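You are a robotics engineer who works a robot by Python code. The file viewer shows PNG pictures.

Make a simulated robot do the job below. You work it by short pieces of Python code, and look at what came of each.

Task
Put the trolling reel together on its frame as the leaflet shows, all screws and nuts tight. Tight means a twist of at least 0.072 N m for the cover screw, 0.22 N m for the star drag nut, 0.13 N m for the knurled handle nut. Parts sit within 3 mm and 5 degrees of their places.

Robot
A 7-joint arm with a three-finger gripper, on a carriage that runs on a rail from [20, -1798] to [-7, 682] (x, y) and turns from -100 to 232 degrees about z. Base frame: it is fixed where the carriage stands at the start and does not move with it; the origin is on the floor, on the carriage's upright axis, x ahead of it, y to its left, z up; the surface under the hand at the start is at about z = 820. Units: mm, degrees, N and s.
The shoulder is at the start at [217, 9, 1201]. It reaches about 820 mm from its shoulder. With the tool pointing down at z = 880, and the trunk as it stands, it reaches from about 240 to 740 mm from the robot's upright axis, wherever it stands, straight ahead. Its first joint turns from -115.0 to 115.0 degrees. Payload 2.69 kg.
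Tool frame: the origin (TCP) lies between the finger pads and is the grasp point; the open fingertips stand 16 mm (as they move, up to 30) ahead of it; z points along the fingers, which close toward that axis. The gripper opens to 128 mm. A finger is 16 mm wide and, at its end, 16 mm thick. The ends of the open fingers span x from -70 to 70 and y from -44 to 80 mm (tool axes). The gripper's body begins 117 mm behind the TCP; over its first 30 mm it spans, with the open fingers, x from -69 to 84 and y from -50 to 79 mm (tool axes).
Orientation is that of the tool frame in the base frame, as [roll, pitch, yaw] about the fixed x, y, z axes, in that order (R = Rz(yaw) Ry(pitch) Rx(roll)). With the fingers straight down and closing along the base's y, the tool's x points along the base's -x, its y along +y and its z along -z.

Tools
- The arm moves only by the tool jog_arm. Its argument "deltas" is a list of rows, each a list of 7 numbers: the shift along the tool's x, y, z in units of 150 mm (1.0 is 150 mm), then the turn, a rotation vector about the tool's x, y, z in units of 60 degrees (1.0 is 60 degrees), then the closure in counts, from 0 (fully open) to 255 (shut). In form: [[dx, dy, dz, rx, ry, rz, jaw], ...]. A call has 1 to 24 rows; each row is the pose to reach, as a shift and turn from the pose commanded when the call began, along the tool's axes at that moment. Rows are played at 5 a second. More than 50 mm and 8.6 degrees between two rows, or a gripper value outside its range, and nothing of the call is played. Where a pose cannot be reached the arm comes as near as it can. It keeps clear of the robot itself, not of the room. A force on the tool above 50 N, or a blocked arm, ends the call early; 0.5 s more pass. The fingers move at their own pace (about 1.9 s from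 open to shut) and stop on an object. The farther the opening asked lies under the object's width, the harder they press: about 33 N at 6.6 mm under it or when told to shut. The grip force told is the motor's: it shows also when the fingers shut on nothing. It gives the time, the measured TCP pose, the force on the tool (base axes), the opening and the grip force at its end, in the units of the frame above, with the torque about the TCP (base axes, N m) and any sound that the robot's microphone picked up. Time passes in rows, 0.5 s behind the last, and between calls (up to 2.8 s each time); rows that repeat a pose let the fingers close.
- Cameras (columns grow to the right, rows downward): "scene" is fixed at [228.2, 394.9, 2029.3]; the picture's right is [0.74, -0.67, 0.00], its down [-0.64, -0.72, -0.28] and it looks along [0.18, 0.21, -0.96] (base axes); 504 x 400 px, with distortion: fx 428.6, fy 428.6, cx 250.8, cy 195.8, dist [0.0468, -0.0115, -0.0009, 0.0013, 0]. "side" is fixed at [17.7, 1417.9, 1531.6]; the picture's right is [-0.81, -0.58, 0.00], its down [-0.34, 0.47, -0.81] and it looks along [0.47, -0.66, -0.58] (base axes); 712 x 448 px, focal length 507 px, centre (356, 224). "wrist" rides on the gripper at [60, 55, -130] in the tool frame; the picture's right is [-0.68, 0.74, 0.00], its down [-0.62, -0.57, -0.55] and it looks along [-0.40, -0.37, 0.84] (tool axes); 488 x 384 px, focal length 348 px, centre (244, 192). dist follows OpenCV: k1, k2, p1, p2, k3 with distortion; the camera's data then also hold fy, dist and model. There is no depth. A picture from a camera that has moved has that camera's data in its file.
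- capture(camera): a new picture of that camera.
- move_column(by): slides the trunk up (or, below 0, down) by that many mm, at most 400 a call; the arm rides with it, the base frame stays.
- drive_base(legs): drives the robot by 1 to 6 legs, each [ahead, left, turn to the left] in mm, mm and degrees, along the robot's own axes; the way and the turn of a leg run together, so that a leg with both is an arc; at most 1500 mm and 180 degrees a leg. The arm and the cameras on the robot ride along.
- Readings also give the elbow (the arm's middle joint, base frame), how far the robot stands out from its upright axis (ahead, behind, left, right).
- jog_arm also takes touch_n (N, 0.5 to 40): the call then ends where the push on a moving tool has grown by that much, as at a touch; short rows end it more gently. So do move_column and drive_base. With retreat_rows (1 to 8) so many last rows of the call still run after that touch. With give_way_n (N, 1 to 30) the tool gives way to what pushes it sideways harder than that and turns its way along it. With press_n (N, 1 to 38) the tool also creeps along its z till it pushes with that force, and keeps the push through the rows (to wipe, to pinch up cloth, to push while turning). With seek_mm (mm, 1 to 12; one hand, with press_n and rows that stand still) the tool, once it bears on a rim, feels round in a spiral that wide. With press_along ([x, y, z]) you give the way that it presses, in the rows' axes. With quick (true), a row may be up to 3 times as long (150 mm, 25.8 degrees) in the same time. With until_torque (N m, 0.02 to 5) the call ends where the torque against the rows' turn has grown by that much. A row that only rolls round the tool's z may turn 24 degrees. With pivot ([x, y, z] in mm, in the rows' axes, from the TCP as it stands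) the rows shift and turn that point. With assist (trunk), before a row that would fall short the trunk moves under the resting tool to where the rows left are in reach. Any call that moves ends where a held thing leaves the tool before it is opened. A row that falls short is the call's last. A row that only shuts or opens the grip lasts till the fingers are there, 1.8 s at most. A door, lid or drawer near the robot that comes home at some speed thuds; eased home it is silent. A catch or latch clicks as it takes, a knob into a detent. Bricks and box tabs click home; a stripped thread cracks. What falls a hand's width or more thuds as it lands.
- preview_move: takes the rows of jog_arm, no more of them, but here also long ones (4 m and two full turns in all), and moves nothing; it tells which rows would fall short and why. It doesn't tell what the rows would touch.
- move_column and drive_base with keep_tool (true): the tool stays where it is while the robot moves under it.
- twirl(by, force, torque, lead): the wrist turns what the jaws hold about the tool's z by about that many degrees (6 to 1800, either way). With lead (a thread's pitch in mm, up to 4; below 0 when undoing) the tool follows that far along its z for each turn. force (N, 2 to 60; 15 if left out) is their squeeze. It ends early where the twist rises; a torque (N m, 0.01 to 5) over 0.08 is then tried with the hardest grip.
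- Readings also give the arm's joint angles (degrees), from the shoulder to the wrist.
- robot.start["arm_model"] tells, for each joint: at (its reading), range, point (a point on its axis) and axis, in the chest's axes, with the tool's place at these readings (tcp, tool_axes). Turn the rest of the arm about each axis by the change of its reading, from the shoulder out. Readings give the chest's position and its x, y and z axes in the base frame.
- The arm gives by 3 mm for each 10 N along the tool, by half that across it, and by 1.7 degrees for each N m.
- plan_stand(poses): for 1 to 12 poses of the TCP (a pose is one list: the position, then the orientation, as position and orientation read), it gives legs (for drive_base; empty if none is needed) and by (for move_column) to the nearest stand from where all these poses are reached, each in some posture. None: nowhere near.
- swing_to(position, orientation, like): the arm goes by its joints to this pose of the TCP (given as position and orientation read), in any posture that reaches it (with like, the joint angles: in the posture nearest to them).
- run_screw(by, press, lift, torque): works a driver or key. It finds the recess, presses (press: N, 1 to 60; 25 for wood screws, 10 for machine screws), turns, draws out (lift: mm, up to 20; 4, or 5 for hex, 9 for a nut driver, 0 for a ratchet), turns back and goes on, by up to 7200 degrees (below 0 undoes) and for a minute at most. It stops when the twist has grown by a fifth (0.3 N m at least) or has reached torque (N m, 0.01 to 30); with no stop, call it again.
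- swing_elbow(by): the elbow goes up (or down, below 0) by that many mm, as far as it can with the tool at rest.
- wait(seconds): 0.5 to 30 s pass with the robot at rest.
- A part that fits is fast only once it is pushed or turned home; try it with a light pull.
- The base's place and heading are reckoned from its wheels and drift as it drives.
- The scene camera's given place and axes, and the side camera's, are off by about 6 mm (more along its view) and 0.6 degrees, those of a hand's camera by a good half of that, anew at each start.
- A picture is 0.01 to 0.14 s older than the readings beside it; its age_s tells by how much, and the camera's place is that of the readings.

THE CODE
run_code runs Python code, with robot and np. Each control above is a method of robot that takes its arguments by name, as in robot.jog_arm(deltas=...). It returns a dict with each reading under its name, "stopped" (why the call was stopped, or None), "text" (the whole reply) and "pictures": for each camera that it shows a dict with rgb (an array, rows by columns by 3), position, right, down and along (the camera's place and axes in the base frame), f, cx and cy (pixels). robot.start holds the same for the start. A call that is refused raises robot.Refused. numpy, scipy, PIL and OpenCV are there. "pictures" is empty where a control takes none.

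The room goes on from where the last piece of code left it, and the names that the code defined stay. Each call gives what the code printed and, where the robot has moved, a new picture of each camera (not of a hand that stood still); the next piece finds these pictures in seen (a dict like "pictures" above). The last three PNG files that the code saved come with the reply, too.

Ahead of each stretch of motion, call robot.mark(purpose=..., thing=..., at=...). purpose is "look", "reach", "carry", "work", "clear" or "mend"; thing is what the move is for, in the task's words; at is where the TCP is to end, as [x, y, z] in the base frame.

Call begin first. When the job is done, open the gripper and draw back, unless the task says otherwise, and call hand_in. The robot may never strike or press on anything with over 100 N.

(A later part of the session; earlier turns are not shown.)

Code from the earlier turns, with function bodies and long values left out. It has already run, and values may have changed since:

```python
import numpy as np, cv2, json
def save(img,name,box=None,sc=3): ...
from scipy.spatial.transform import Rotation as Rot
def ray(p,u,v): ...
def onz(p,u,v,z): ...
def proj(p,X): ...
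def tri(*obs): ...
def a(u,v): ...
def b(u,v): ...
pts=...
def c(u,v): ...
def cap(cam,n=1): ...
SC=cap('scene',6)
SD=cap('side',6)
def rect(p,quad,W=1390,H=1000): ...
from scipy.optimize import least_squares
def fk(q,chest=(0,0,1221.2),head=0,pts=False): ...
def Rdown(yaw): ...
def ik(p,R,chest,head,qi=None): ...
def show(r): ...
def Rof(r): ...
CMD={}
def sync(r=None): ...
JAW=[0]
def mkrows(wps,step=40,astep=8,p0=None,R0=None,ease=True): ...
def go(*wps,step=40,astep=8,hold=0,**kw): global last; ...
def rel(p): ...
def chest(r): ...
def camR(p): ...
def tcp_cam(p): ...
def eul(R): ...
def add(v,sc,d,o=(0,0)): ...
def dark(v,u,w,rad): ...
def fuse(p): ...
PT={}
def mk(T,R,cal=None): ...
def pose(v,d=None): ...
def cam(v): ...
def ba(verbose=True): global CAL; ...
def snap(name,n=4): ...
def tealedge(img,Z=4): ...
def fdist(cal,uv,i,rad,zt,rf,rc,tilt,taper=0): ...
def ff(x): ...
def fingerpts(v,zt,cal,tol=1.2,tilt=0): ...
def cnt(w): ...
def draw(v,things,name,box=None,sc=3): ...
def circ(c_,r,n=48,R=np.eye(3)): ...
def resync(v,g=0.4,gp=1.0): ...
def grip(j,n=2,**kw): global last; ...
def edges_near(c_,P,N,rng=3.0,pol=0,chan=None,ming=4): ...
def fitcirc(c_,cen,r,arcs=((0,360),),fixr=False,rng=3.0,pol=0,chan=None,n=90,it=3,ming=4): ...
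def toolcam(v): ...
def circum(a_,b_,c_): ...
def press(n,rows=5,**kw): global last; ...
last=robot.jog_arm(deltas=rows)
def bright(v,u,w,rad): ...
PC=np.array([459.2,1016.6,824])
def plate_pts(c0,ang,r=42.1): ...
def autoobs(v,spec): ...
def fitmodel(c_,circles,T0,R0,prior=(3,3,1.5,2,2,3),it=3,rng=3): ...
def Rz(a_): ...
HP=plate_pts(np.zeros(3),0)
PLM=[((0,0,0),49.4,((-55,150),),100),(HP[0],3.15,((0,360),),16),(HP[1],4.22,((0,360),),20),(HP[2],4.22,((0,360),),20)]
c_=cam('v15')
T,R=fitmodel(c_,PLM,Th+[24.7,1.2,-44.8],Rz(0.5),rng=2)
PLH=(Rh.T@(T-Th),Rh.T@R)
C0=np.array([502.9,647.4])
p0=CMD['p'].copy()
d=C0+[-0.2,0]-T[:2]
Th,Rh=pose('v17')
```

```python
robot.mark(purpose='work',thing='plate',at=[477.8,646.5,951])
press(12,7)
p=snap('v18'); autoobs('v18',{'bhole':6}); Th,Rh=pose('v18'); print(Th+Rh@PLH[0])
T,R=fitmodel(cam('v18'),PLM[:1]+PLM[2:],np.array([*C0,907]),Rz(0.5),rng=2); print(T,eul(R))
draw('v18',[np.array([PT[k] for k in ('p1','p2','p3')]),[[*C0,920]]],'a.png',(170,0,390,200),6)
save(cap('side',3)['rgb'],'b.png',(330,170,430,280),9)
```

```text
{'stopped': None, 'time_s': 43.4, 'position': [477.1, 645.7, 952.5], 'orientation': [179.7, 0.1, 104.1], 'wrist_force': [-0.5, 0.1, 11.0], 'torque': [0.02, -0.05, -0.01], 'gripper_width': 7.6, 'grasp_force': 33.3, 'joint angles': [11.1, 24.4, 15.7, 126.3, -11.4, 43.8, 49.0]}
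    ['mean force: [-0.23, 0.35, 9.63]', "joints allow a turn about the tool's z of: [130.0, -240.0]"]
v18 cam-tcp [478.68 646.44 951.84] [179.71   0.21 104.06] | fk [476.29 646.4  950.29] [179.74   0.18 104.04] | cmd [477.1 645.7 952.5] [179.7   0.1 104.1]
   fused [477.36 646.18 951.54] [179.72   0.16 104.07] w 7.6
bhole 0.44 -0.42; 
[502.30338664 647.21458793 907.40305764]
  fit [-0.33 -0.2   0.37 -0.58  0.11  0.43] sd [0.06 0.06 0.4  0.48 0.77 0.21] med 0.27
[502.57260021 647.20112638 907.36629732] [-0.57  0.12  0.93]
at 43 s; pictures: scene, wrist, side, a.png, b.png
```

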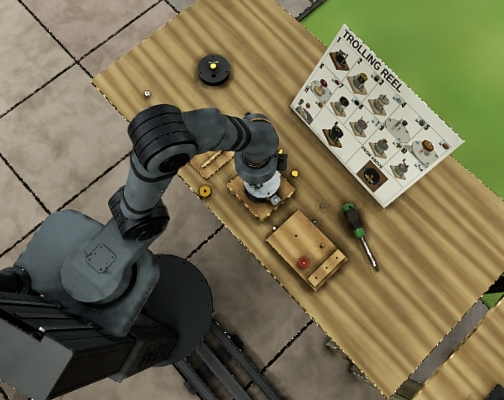

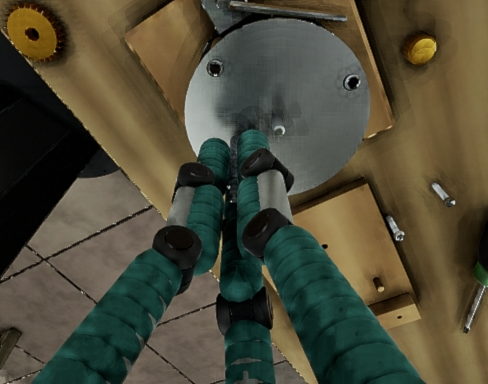

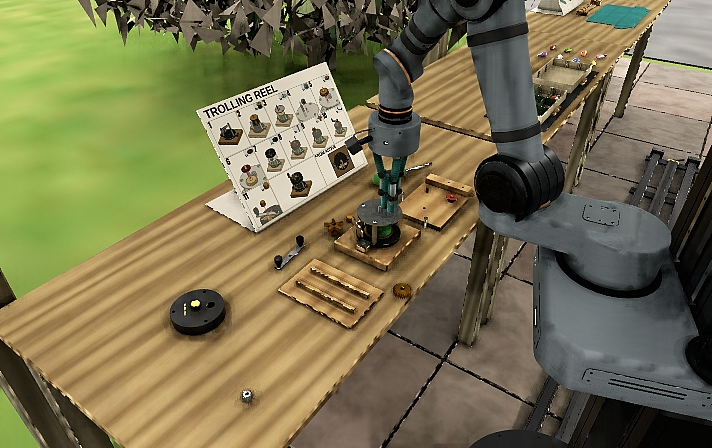

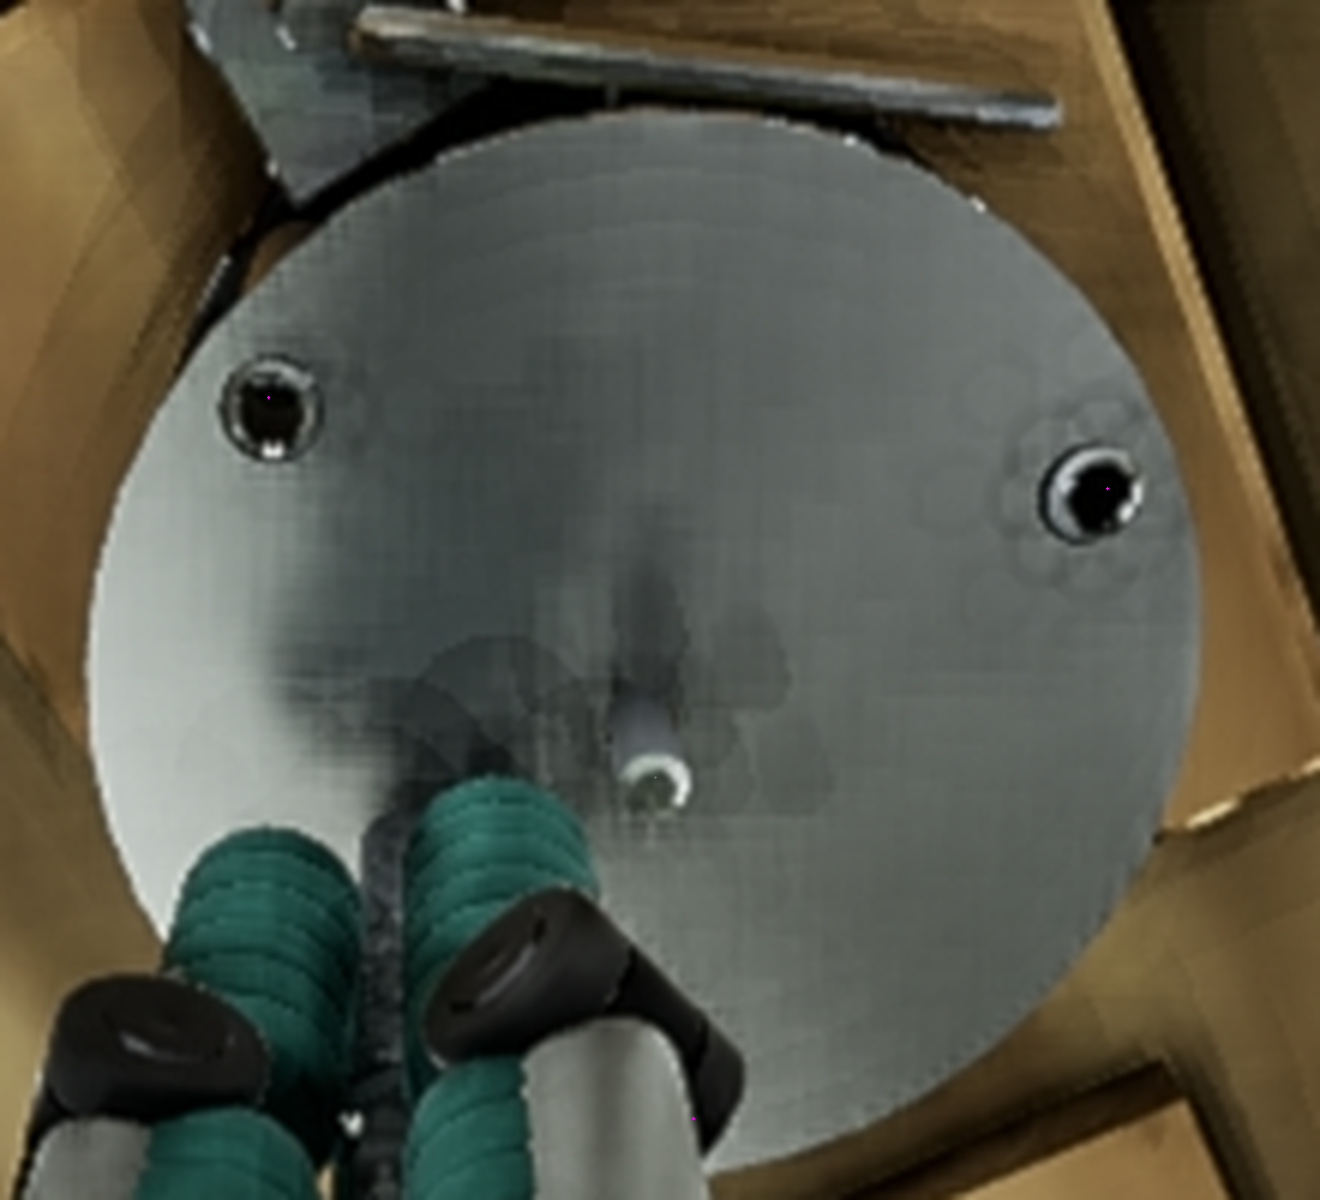

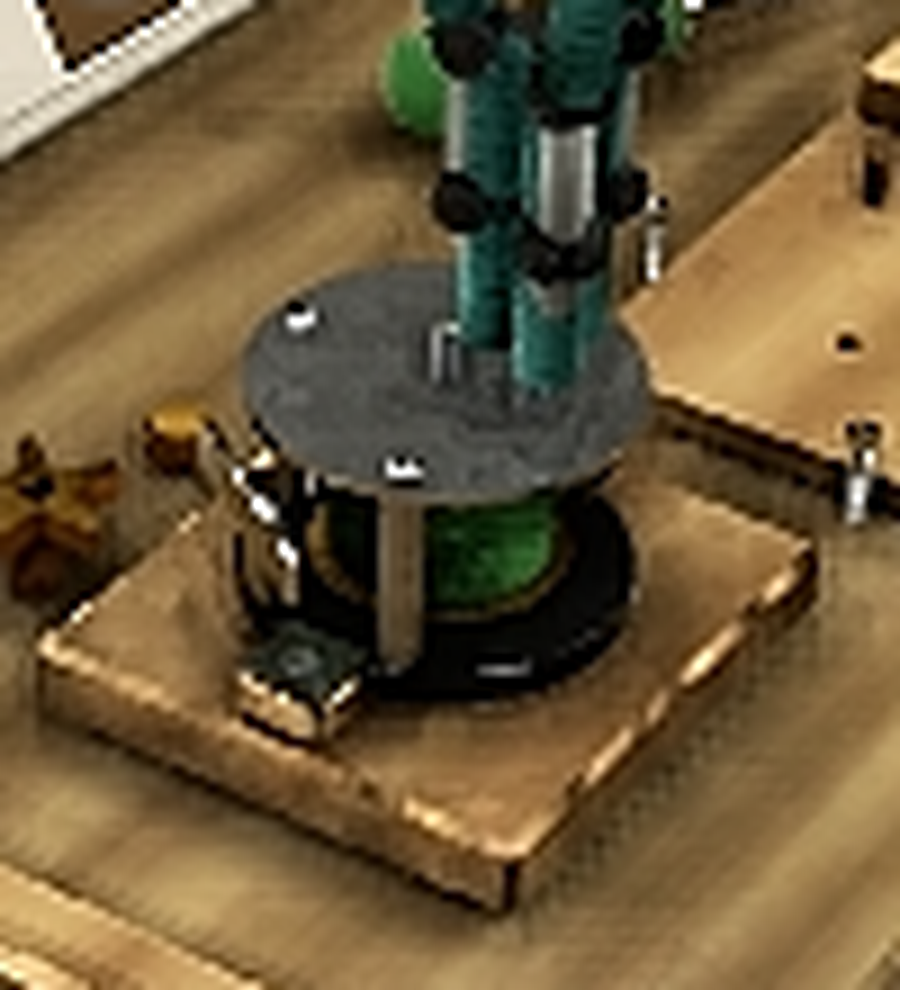

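```python
# refit the fixed cameras on points now known
known={'frame hole':PT['fhole'],'star':PT['star'],'handle hole':PT['hh'],'screwA':PT['sA'],'screwB':PT['sB'],'screwC':PT['sC'],'hole':PT['bhole'],'peg':PT['peg'],'red':PT['wpeg'],'spool tip':PT['spt'],'drv tip':PT['tip'],'post1':PT['p1'],'post2':PT['p2'],
 'plate hole':np.array([459.15,1016.3,824]),'plate h2':np.array([500.75,1009.7,824]),'plate h1':np.array([451.05,1057.6,824]),'plate h3':np.array([438.9,979.5,824])}
def refit(P0,fn,j):
    X=np.array(list(known.values())); U=np.array([fn(*pts[k][j])[1:] for k in known])+0.5
    def m(x):
        c_=dict(P0); R=Rot.from_rotvec(np.radians(x[3:])).as_matrix(); c_['position']=P0['position']+x[:3]
        for k in ('right','down','along'): c_[k]=R@P0[k]
        return c_
    q=least_squares(lambda x: np.r_[((proj(m(x),X)-U)/.5).ravel(),x[:3]/8,x[3:]/.6],np.zeros(6),loss='soft_l1'); print(q.x.round(2),np.median(np.abs(q.fun))*.5)
    return m(q.x)
SC2=refit(SC,a,0); SD2=refit(SD,b,1)
for k in ('pinion','gear','cover cap','cover hole','nut','knob1','knob2','drv end'):
    ua,ub=a(*pts[k][0])[1:],b(*pts[k][1])[1:]; print(k,*tri((SC2,ua[0]+.5,ua[1]+.5),(SD2,ub[0]+.5,ub[1]+.5)))
robot.mark(purpose='clear',thing='plate',at=[478,646.5,1005])
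def release(j1,up,j2,unload=2.5,drift=(0,0)):
    global last
    d=CMD['R'].T@np.array([*drift,0])/150
    rows=[[0,0,-unload/150,0,0,0,JAW[0]],[0,0,-unload/150,0,0,0,j1],[0,0,-(unload+1)/150,0,0,0,j1]]
    n=int(np.ceil((up-unload-8)/25))
    rows+=[[0,0,-(unload+8)/150,0,0,0,j1]]+[[d[0]*(i+1)/n,d[1]*(i+1)/n,-(unload+8+(up-unload-8)*(i+1)/n)/150,0,0,0,j1+(j2-j1)*(i+1)/n] for i in range(n)]
    last=robot.jog_arm(deltas=[[float(x) for x in r] for r in rows]); show(last); JAW[0]=j2; sync()
release(215,58,180)
p=snap('v19'); CMD['p']=p['F'][0].copy()
draw('v19',[np.array([PT[k] for k in ('p1','p2','p3')]),[[*C0,920]],np.array([[478.1,647.1,z] for z in range(907,965,4)])],'a.png',(150,0,370,200),6)
```

```text
[ 3.88  1.07  1.31  0.02  0.01 -0.61] 0.3263132058864642
[ 1.32  2.03 -0.53 -0.    0.25 -0.34] 0.1278600563897458
pinion [ 449.4 1112.   831.9] [0.0, 0.0]
gear [375.9 752.3 829.9] [0.3, 0.3]
cover cap [ 657.8 1036.1  853.2] [0.1, 0.1]
cover hole [ 640.8 1015.7  842.5] [0.2, 0.2]
nut [608.1 614.8 827.8] [0.3, 0.3]
knob1 [627.9 841.1 844. ] [1.1, 1.1]
knob2 [637.1 761.2 843.8] [0.2, 0.2]
drv end [646.1 443.9 837.9] [0.8, 0.8]
{'stopped': None, 'time_s': 45.7, 'position': [475.8, 647.1, 1003.8], 'orientation': [179.8, 0.0, 103.9], 'wrist_force': [0.0, 0.0, -0.3], 'torque': [-0.02, 0.02, -0.01], 'gripper_width': 37.3, 'grasp_force': 0.0, 'joint angles': [12.4, 22.6, 8.6, 120.7, -15.7, 59.1, 45.0]}
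    ["joints allow a turn about the tool's z of: [140.0, -240.0]"]
v19 cam-tcp [ 475.95  648.25 1005.53] [179.88   0.04 104.02] | fk [ 476.85  646.78 1005.31] [179.83  -0.02 103.97] | cmd [ 475.8  647.1 1003.8] [179.8   0.  103.9]
   fused [ 476.2   647.38 1004.88] [179.84   0.01 103.97] w 37.3
at 46 s; pictures: scene, wrist, side, a.png
```

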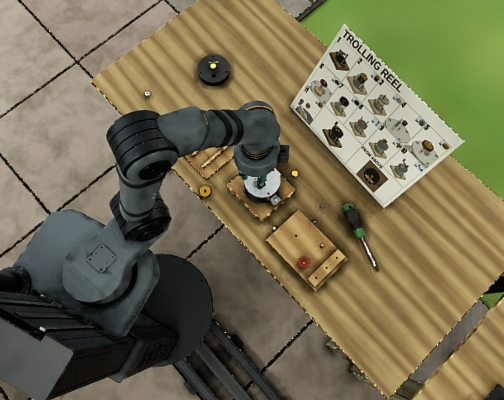

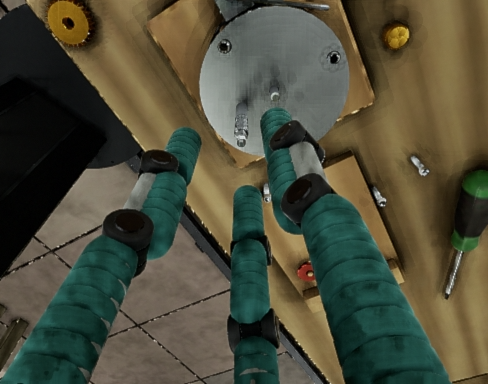

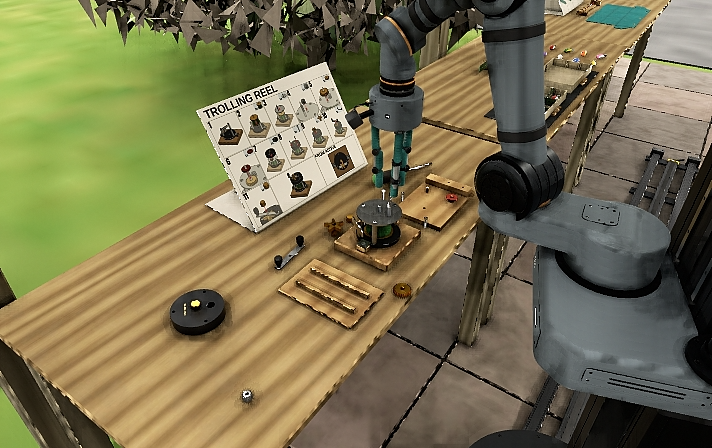

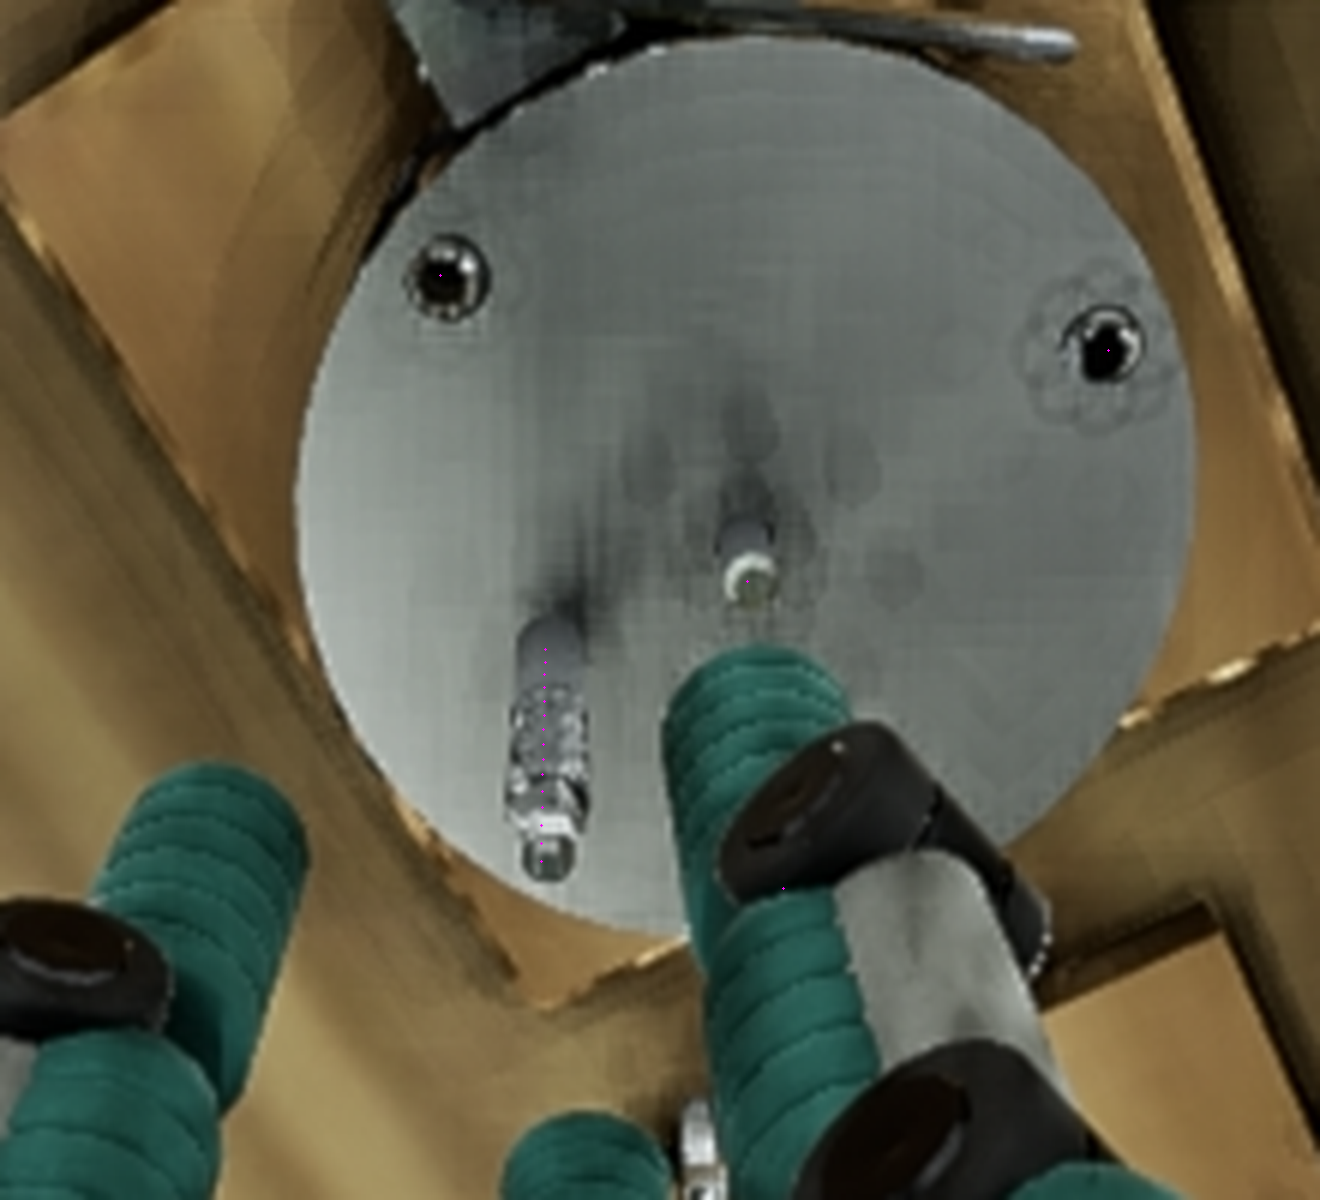

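```python
robot.mark(purpose='reach',thing='pinion',at=[449.4,1112,852])
go(([470,740,1000],102,180),([450,1095,905],91,175),([449.4,1112,885],90,175))
p=snap('v20')
draw('v20',[circ([449.4,1112,832],8,16),circ([449.4,1112,821],8,16)],'a.png',(190,60,300,170),10)
```

```text
{'stopped': None, 'time_s': 48.9, 'position': [448.4, 1113.4, 885.2], 'orientation': [-179.6, 0.1, 90.1], 'wrist_force': [-0.3, 0.2, 0.9], 'torque': [0.03, 0.06, 0.02], 'gripper_width': 39.2, 'grasp_force': 0.1, 'joint angles': [-33.8, 10.7, 45.7, 88.4, -14.1, 53.8, 118.7]}
    ["joints allow a turn about the tool's z of: [60.0, -300.0]"]
v20 cam-tcp [ 449.74 1112.18  885.34] [-179.75    0.09   90.01] | fk [ 450.12 1112.66  885.57] [-179.77    0.08   89.95] | cmd [ 449.4 1112.   885. ] [180.   0.  90.]
   fused [ 449.42 1112.75  885.37] [-179.71    0.09   90.02] w 39.2
at 49 s; pictures: scene, wrist, side, a.png
```

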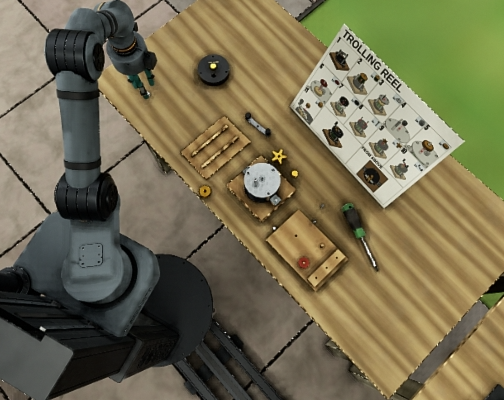

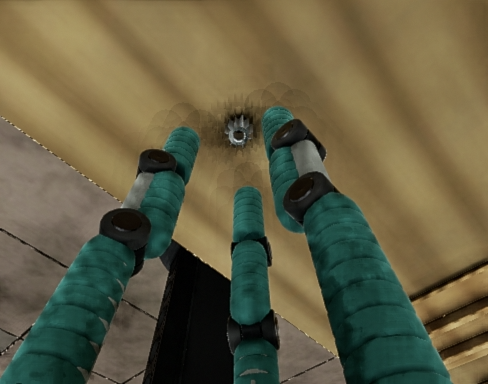

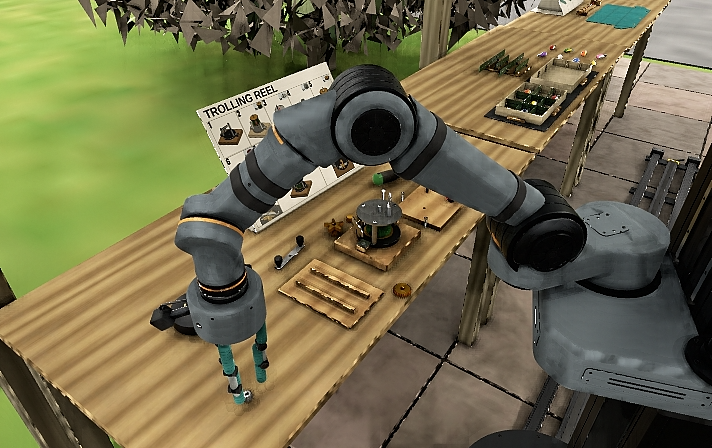

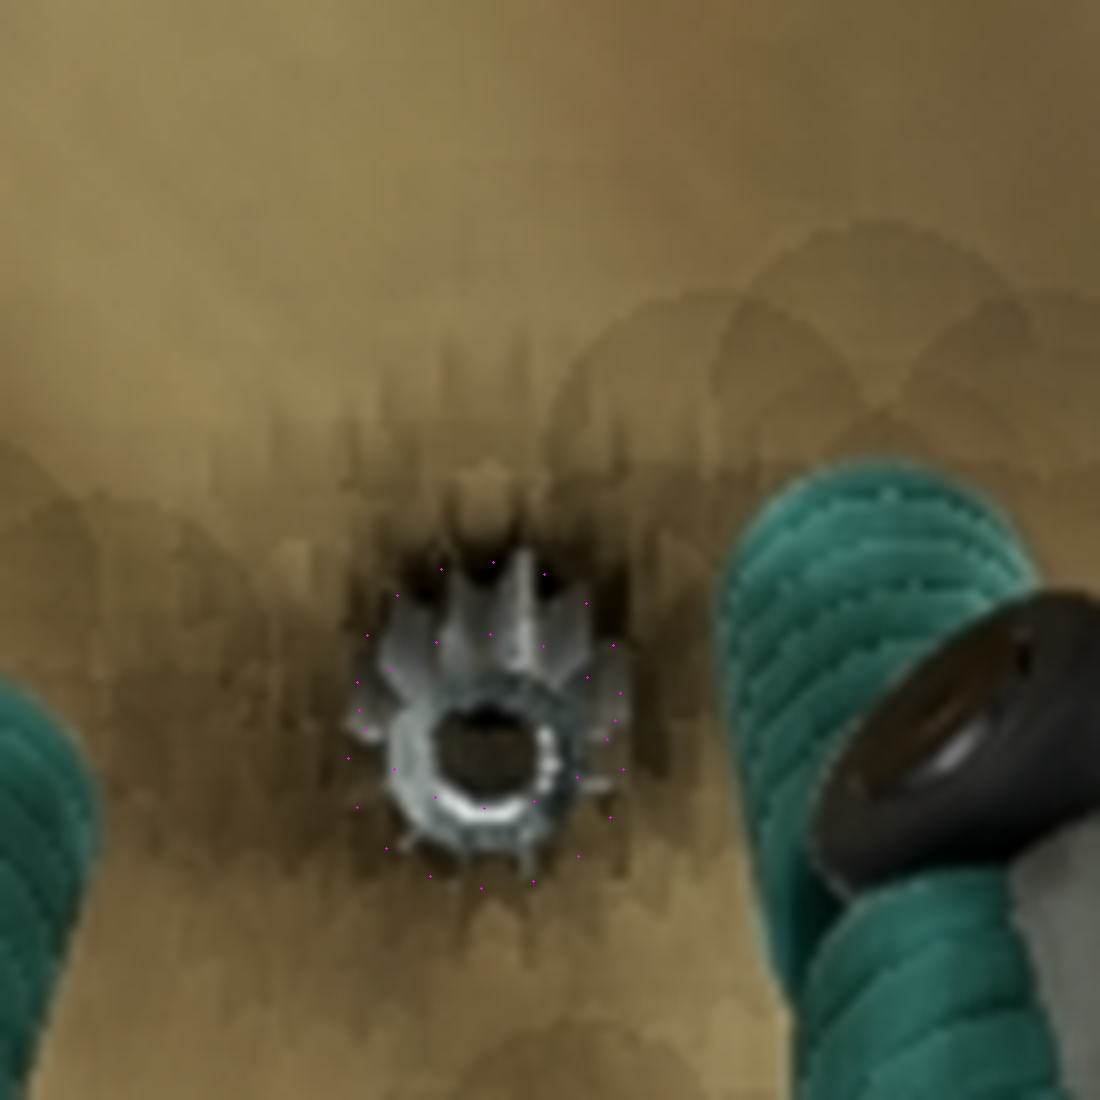

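```python
CMD['p']=(CMD['p']+pose('v20')[0])/2
go(([449.3,1111.8,862],90,195),([449.3,1111.8,852.3],90,203),step=10)
p=snap('v21')
grip(255,2)
p=snap('v22')
draw('v21',[circ([449.4,1112,832],8,16),circ([449.4,1112,821],8,16)],'a.png',(180,90,300,200),9)
draw(toolcam('v22'),[circ([0,0,20],5.5,16),circ([0,0,20],3,16),circ([0,0,31],8,16)],'b.png',(180,90,300,200),9)
```

```text
{'stopped': None, 'time_s': 50.7, 'position': [449.0, 1111.4, 853.0], 'orientation': [-179.5, 0.1, 90.0], 'wrist_force': [-0.4, 0.3, 0.8], 'torque': [0.0, 0.0, -0.03], 'gripper_width': 26.0, 'grasp_force': 0.2, 'joint angles': [-34.0, 11.3, 49.8, 89.2, -12.3, 48.1, 119.8]}
    ["joints allow a turn about the tool's z of: [60.0, -300.0]"]
v21 cam-tcp [ 449.48 1111.29  852.14] [-179.58    0.12   90.03] | fk [ 450.91 1110.61  852.79] [-179.64    0.08   89.99] | cmd [ 449.3 1111.8  852.3] [180.   0.  90.]
   fused [ 449.8  1111.1   852.64] [-179.57    0.1    90.01] w 26.0
{'stopped': None, 'time_s': 51.7, 'position': [449.1, 1111.4, 852.9], 'orientation': [-179.5, 0.1, 90.0], 'wrist_force': [-0.8, 0.1, 0.0], 'torque': [0.0, 0.01, -0.01], 'gripper_width': 15.3, 'grasp_force': 33.2, 'joint angles': [-34.0, 11.3, 49.8, 89.2, -12.2, 48.1, 119.8]}
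    ['mean force: [-0.13, 0.24, -0.16]', "joints allow a turn about the tool's z of: [60.0, -300.0]"]
v22 cam-tcp [ 449.46 1111.29  852.05] [-179.57    0.13   90.02] | fk [ 450.69 1110.95  852.79] [-179.59    0.04   89.92] | cmd [ 449.3 1111.8  852.3] [180.   0.  90.]
   fused [ 449.75 1111.21  852.58] [-179.56    0.09   89.98] w 15.3
at 52 s; pictures: scene, wrist, side, a.png, b.png
```

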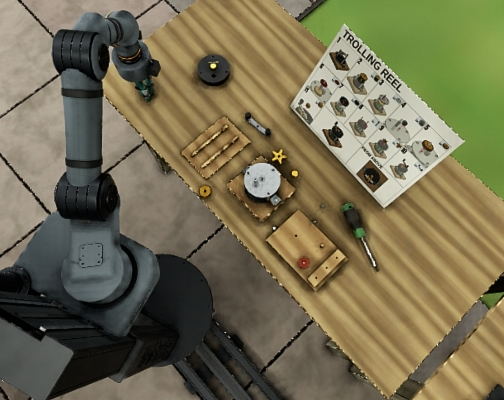

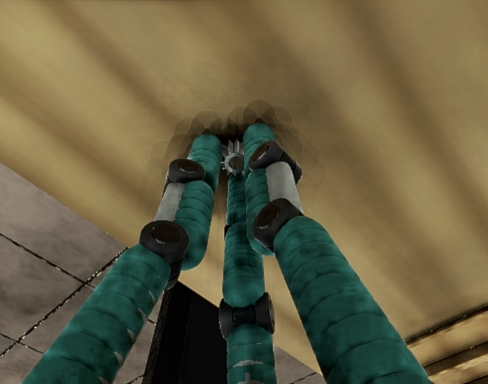

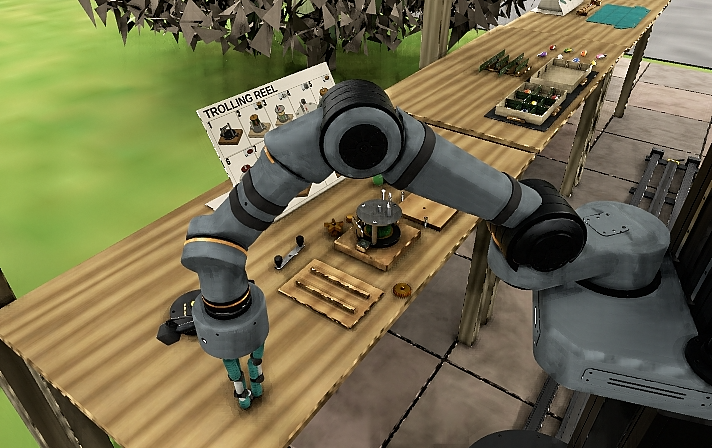

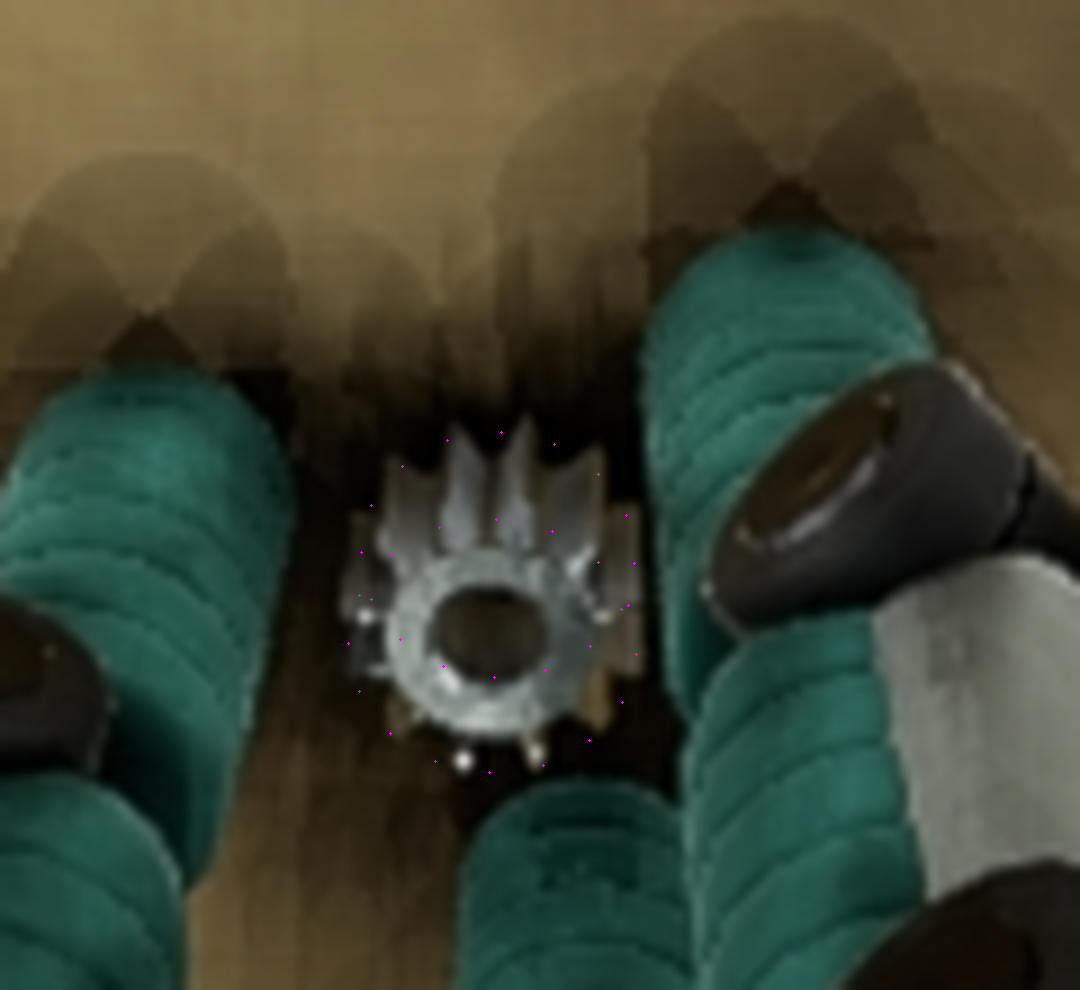

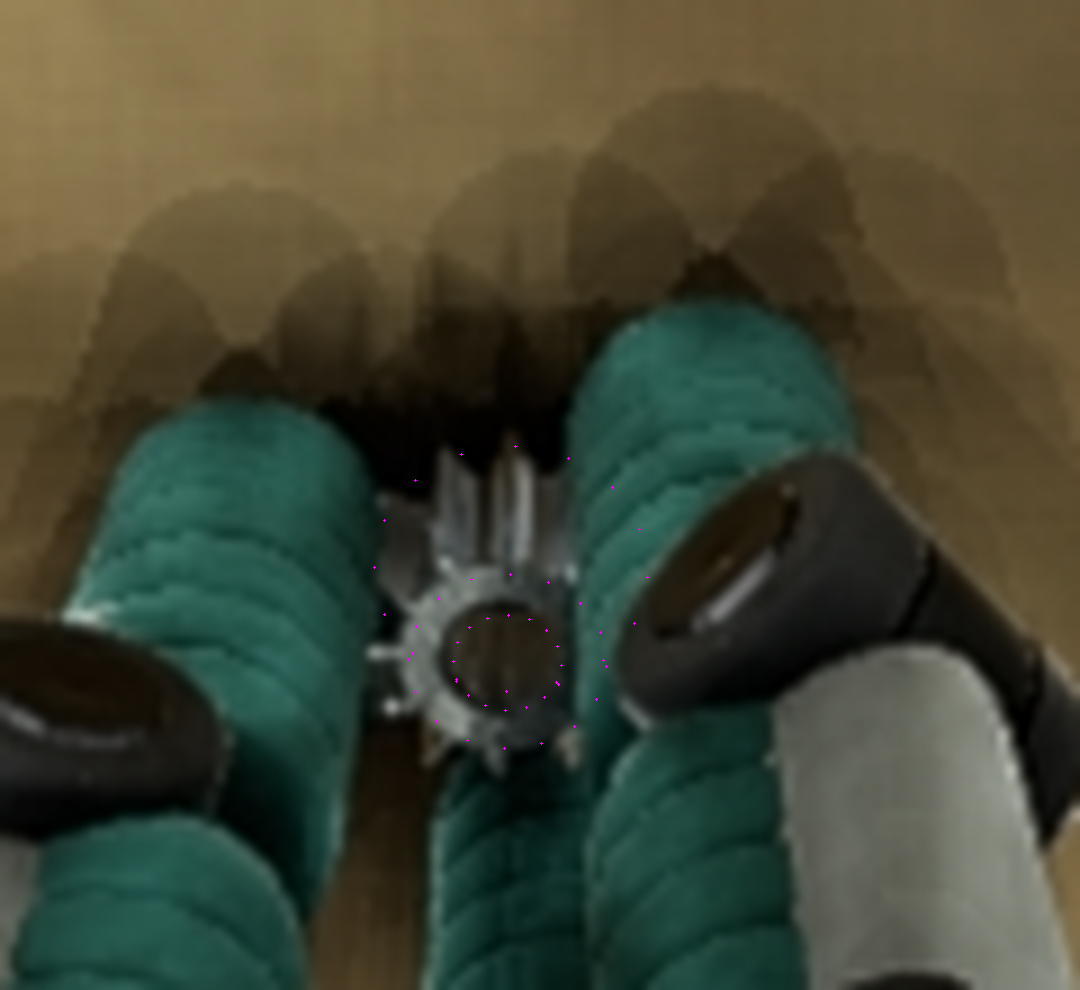

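```python
robot.mark(purpose='carry',thing='pinion',at=[502.8,647.3,939.5])
C0=np.array([502.8,647.3])
go(([450,1109,890],90),([470,960,975],90),([503,690,1003],90),([*C0,996],90))
go(([*C0,958],90),step=12)
p=snap('v23'); Th,Rh=pose('v23')
T,R=fitmodel(cam('v23'),PLM[:1]+PLM[2:],np.array([*C0,907.3]),Rz(0.5),prior=(3,3,.3,.1,.1,1),rng=3); print(T,eul(R),'pinion',Th+Rh@[0,0,32])
draw('v23',[np.array([PT[k] for k in ('p1','p2','p3')]),[[*C0,920]],np.array([[478.1,647.1,z] for z in range(907,965,4)])],'a.png',(130,20,350,220),6)
```

```text
{'stopped': None, 'time_s': 55.2, 'position': [505.4, 644.6, 996.3], 'orientation': [-179.7, -0.1, 90.0], 'wrist_force': [0.0, 0.9, -0.5], 'torque': [0.0, 0.03, -0.01], 'gripper_width': 15.3, 'grasp_force': 32.9, 'joint angles': [8.7, 26.8, 15.6, 112.8, -16.3, 60.7, 58.1]}
    ["joints allow a turn about the tool's z of: [120.0, -250.0]"]
{'stopped': None, 'time_s': 56.6, 'position': [503.2, 646.3, 959.0], 'orientation': [-179.8, 0.0, 89.9], 'wrist_force': [0.2, 0.1, -0.3], 'torque': [0.01, -0.04, -0.07], 'gripper_width': 15.3, 'grasp_force': 33.1, 'joint angles': [7.5, 28.5, 19.7, 117.2, -13.3, 50.5, 60.7]}
    ["joints allow a turn about the tool's z of: [120.0, -250.0]"]
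v23 cam-tcp [502.4  645.71 958.85] [-179.78    0.04   89.99] | fk [504.36 645.68 959.43] [-179.75   -0.05   89.94] | cmd [502.8 647.3 958. ] [180.   0.  90.]
   fused [503.32 645.9  959.09] [-179.78   -0.     89.94] w 15.3
  fit [ 0.98  0.5   0.22 -0.01  0.04  0.76] sd [0.07 0.05 0.22 0.1  0.12 0.13] med 0.25
[503.77970489 647.80144445 907.52320159] [-0.01  0.04  1.26] pinion [503.19580623 645.89943729 927.09366842]
at 57 s; pictures: scene, wrist, side, a.png
```

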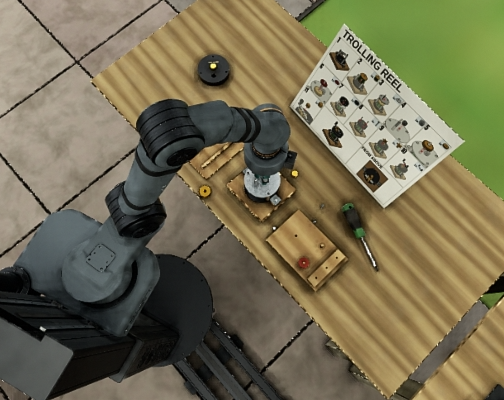

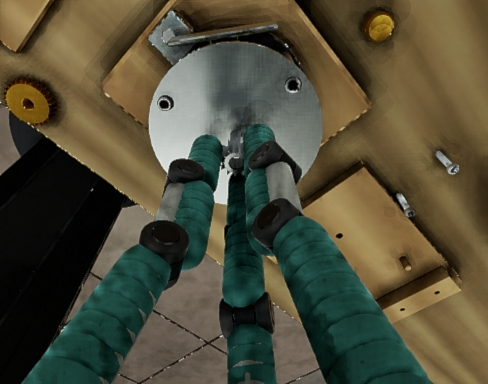

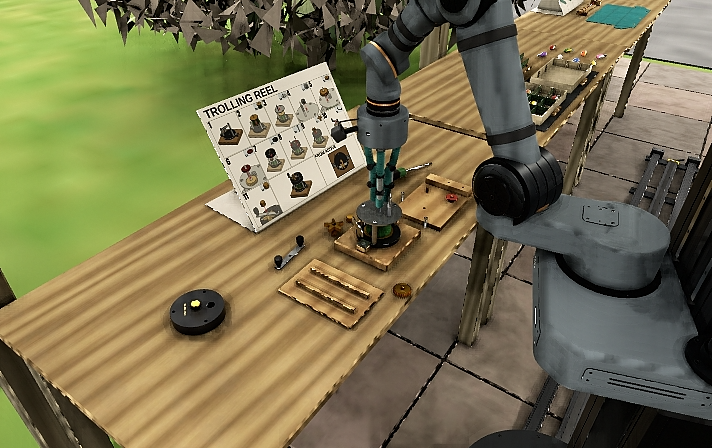

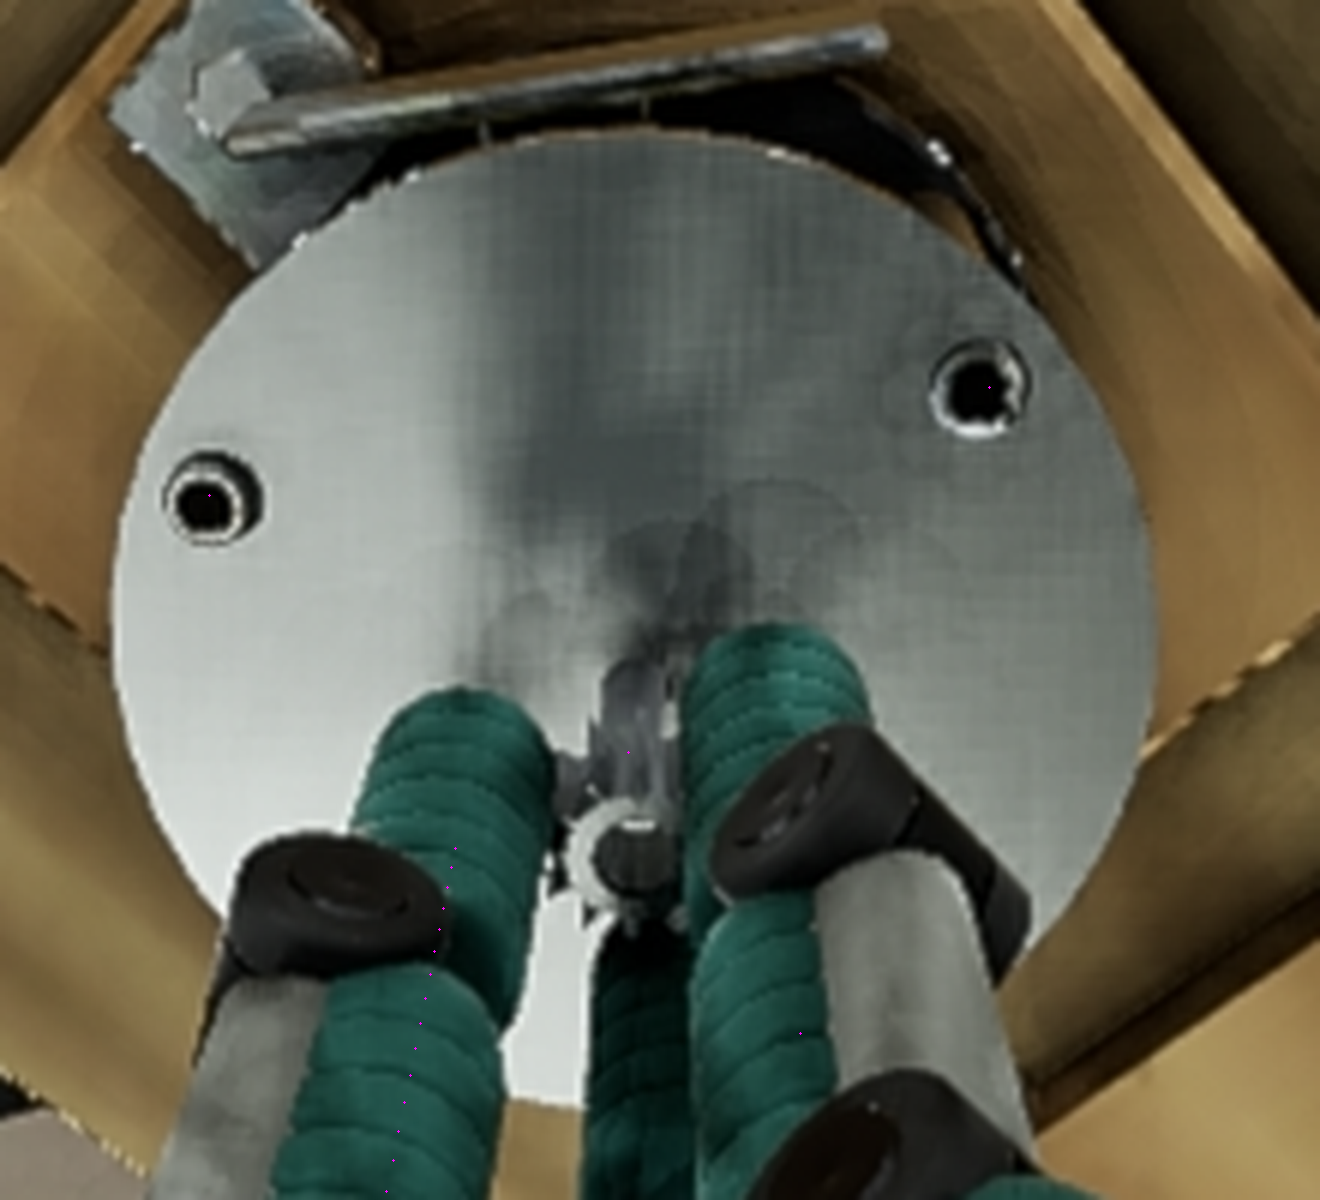

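```python
p0=CMD['p'].copy()
go((p0+[0.3,1.3,-3],90),(p0+[0.3,1.3,-24],90),step=2.2,touch_n=4)
p=snap('v24')
draw('v24',[np.array([PT[k] for k in ('p1','p2','p3')]),[[*C0,920]]],'a.png',(130,20,350,220),6)
```

```text
{'stopped': "stopped in row 12: the force on the tool changed by as much as was asked; the commanded pose now lies on the row's line, as far along as the tool got", 'time_s': 59.5, 'position': [504.2, 647.6, 939.4], 'orientation': [-179.7, 0.0, 90.0], 'wrist_force': [-0.3, 0.1, 0.6], 'torque': [-0.01, 0.04, -0.01], 'gripper_width': 15.3, 'grasp_force': 33.1, 'joint angles': [6.8, 29.2, 22.5, 118.7, -11.9, 45.5, 62.1]}
    ["joints allow a turn about the tool's z of: [120.0, -250.0]", "stopped in row 12: the force on the tool changed by as much as was asked; the commanded pose now lies on the row's line, as far along as the tool got"]
v24 cam-tcp [504.46 646.96 938.65] [-179.75   -0.08   89.93] | fk [504.52 647.31 939.23] [-179.68   -0.05   89.99] | cmd [504.2 647.6 939.4] [-179.7    0.    90. ]
   fused [504.39 647.29 939.09] [-179.71   -0.05   89.97] w 15.3
at 59 s; pictures: scene, wrist, side, a.png
```

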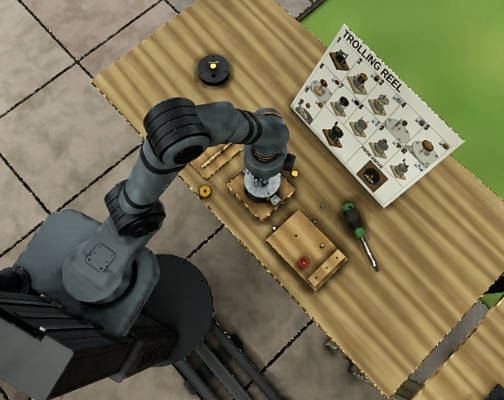

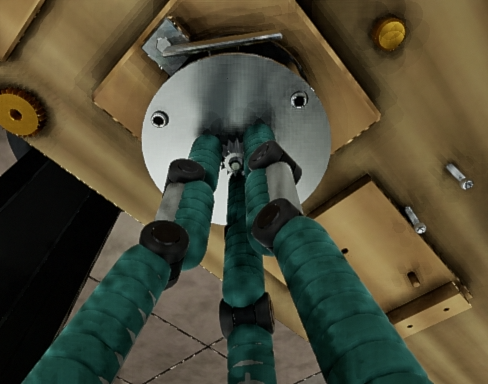

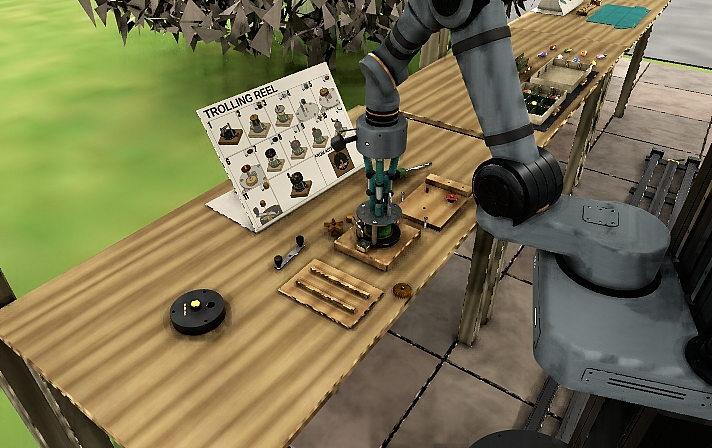

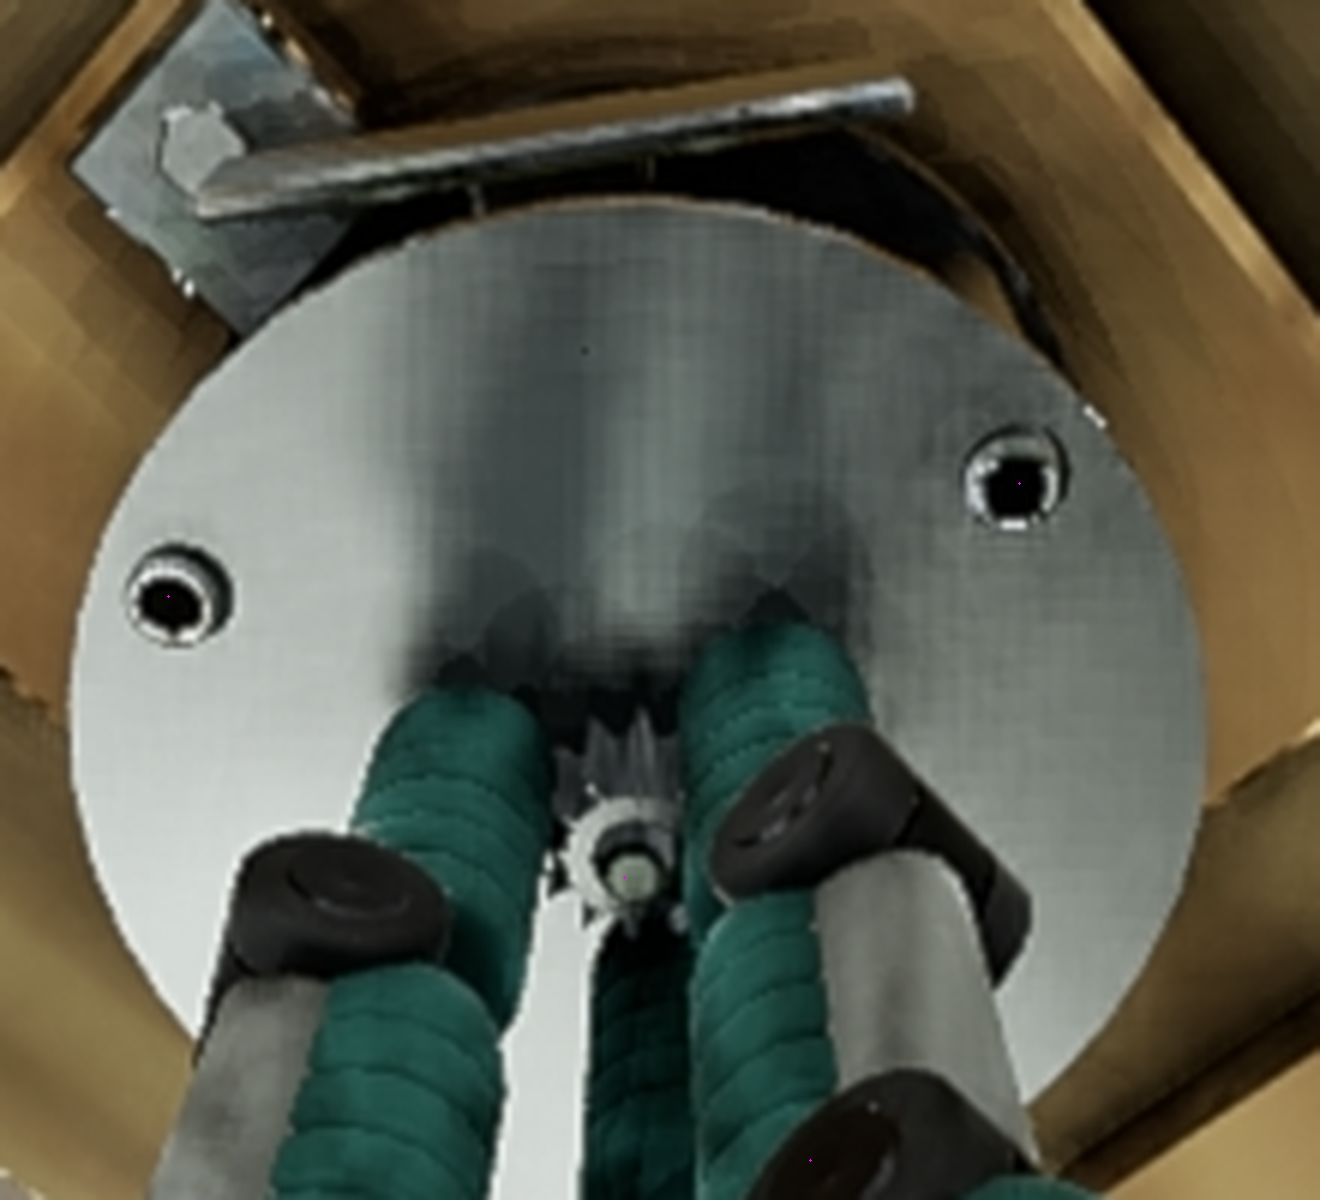

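```python
robot.mark(purpose='work',thing='pinion',at=[503,647.3,939])
press(9,4)
robot.mark(purpose='clear',thing='pinion',at=[503,647.3,1000])
release(208,64,200,unload=3)
p=snap('v25'); CMD['p']=p['F'][0].copy()
draw('v25',[np.array([PT[k] for k in ('p1','p2','p3')]),[[*C0,920]]],'a.png',(130,0,350,200),6)
G0=np.array([375.9,752.3])
rows=mkrows([([440,700,1000],Rdown(120),170),([*G0,900],Rdown(150),150),([*G0,853],Rdown(150),150)])
print(robot.preview_move(deltas=rows)['text'])
```

```text
{'stopped': None, 'time_s': 60.4, 'position': [504.2, 647.6, 939.4], 'orientation': [-179.9, 0.2, 89.9], 'wrist_force': [-1.0, 0.5, 8.1], 'torque': [-0.05, -0.01, -0.01], 'gripper_width': 15.3, 'grasp_force': 33.0, 'joint angles': [6.7, 29.3, 22.6, 118.7, -12.0, 45.2, 62.3]}
    ['mean force: [-0.29, 0.29, 7.32]', "joints allow a turn about the tool's z of: [120.0, -250.0]"]
{'stopped': None, 'time_s': 62.5, 'position': [504.2, 646.4, 999.7], 'orientation': [-179.9, 0.2, 89.9], 'wrist_force': [0.2, -0.1, -0.5], 'torque': [-0.03, 0.01, -0.02], 'gripper_width': 28.0, 'grasp_force': 0.0, 'joint angles': [8.4, 27.0, 14.9, 112.8, -16.6, 61.3, 58.1]}
    ["joints allow a turn about the tool's z of: [120.0, -250.0]"]
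v25 cam-tcp [505.32 645.75 999.33] [-179.86    0.08   89.95] | fk [ 504.61  646.25 1000.82] [-179.9     0.05   89.93] | cmd [504.2 646.4 999.7] [-179.9    0.2   89.9]
   fused [504.71 646.14 999.95] [-179.88    0.11   89.93] w 28.0
every row is in reach
at 62 s; pictures: scene, wrist, side, a.png
```

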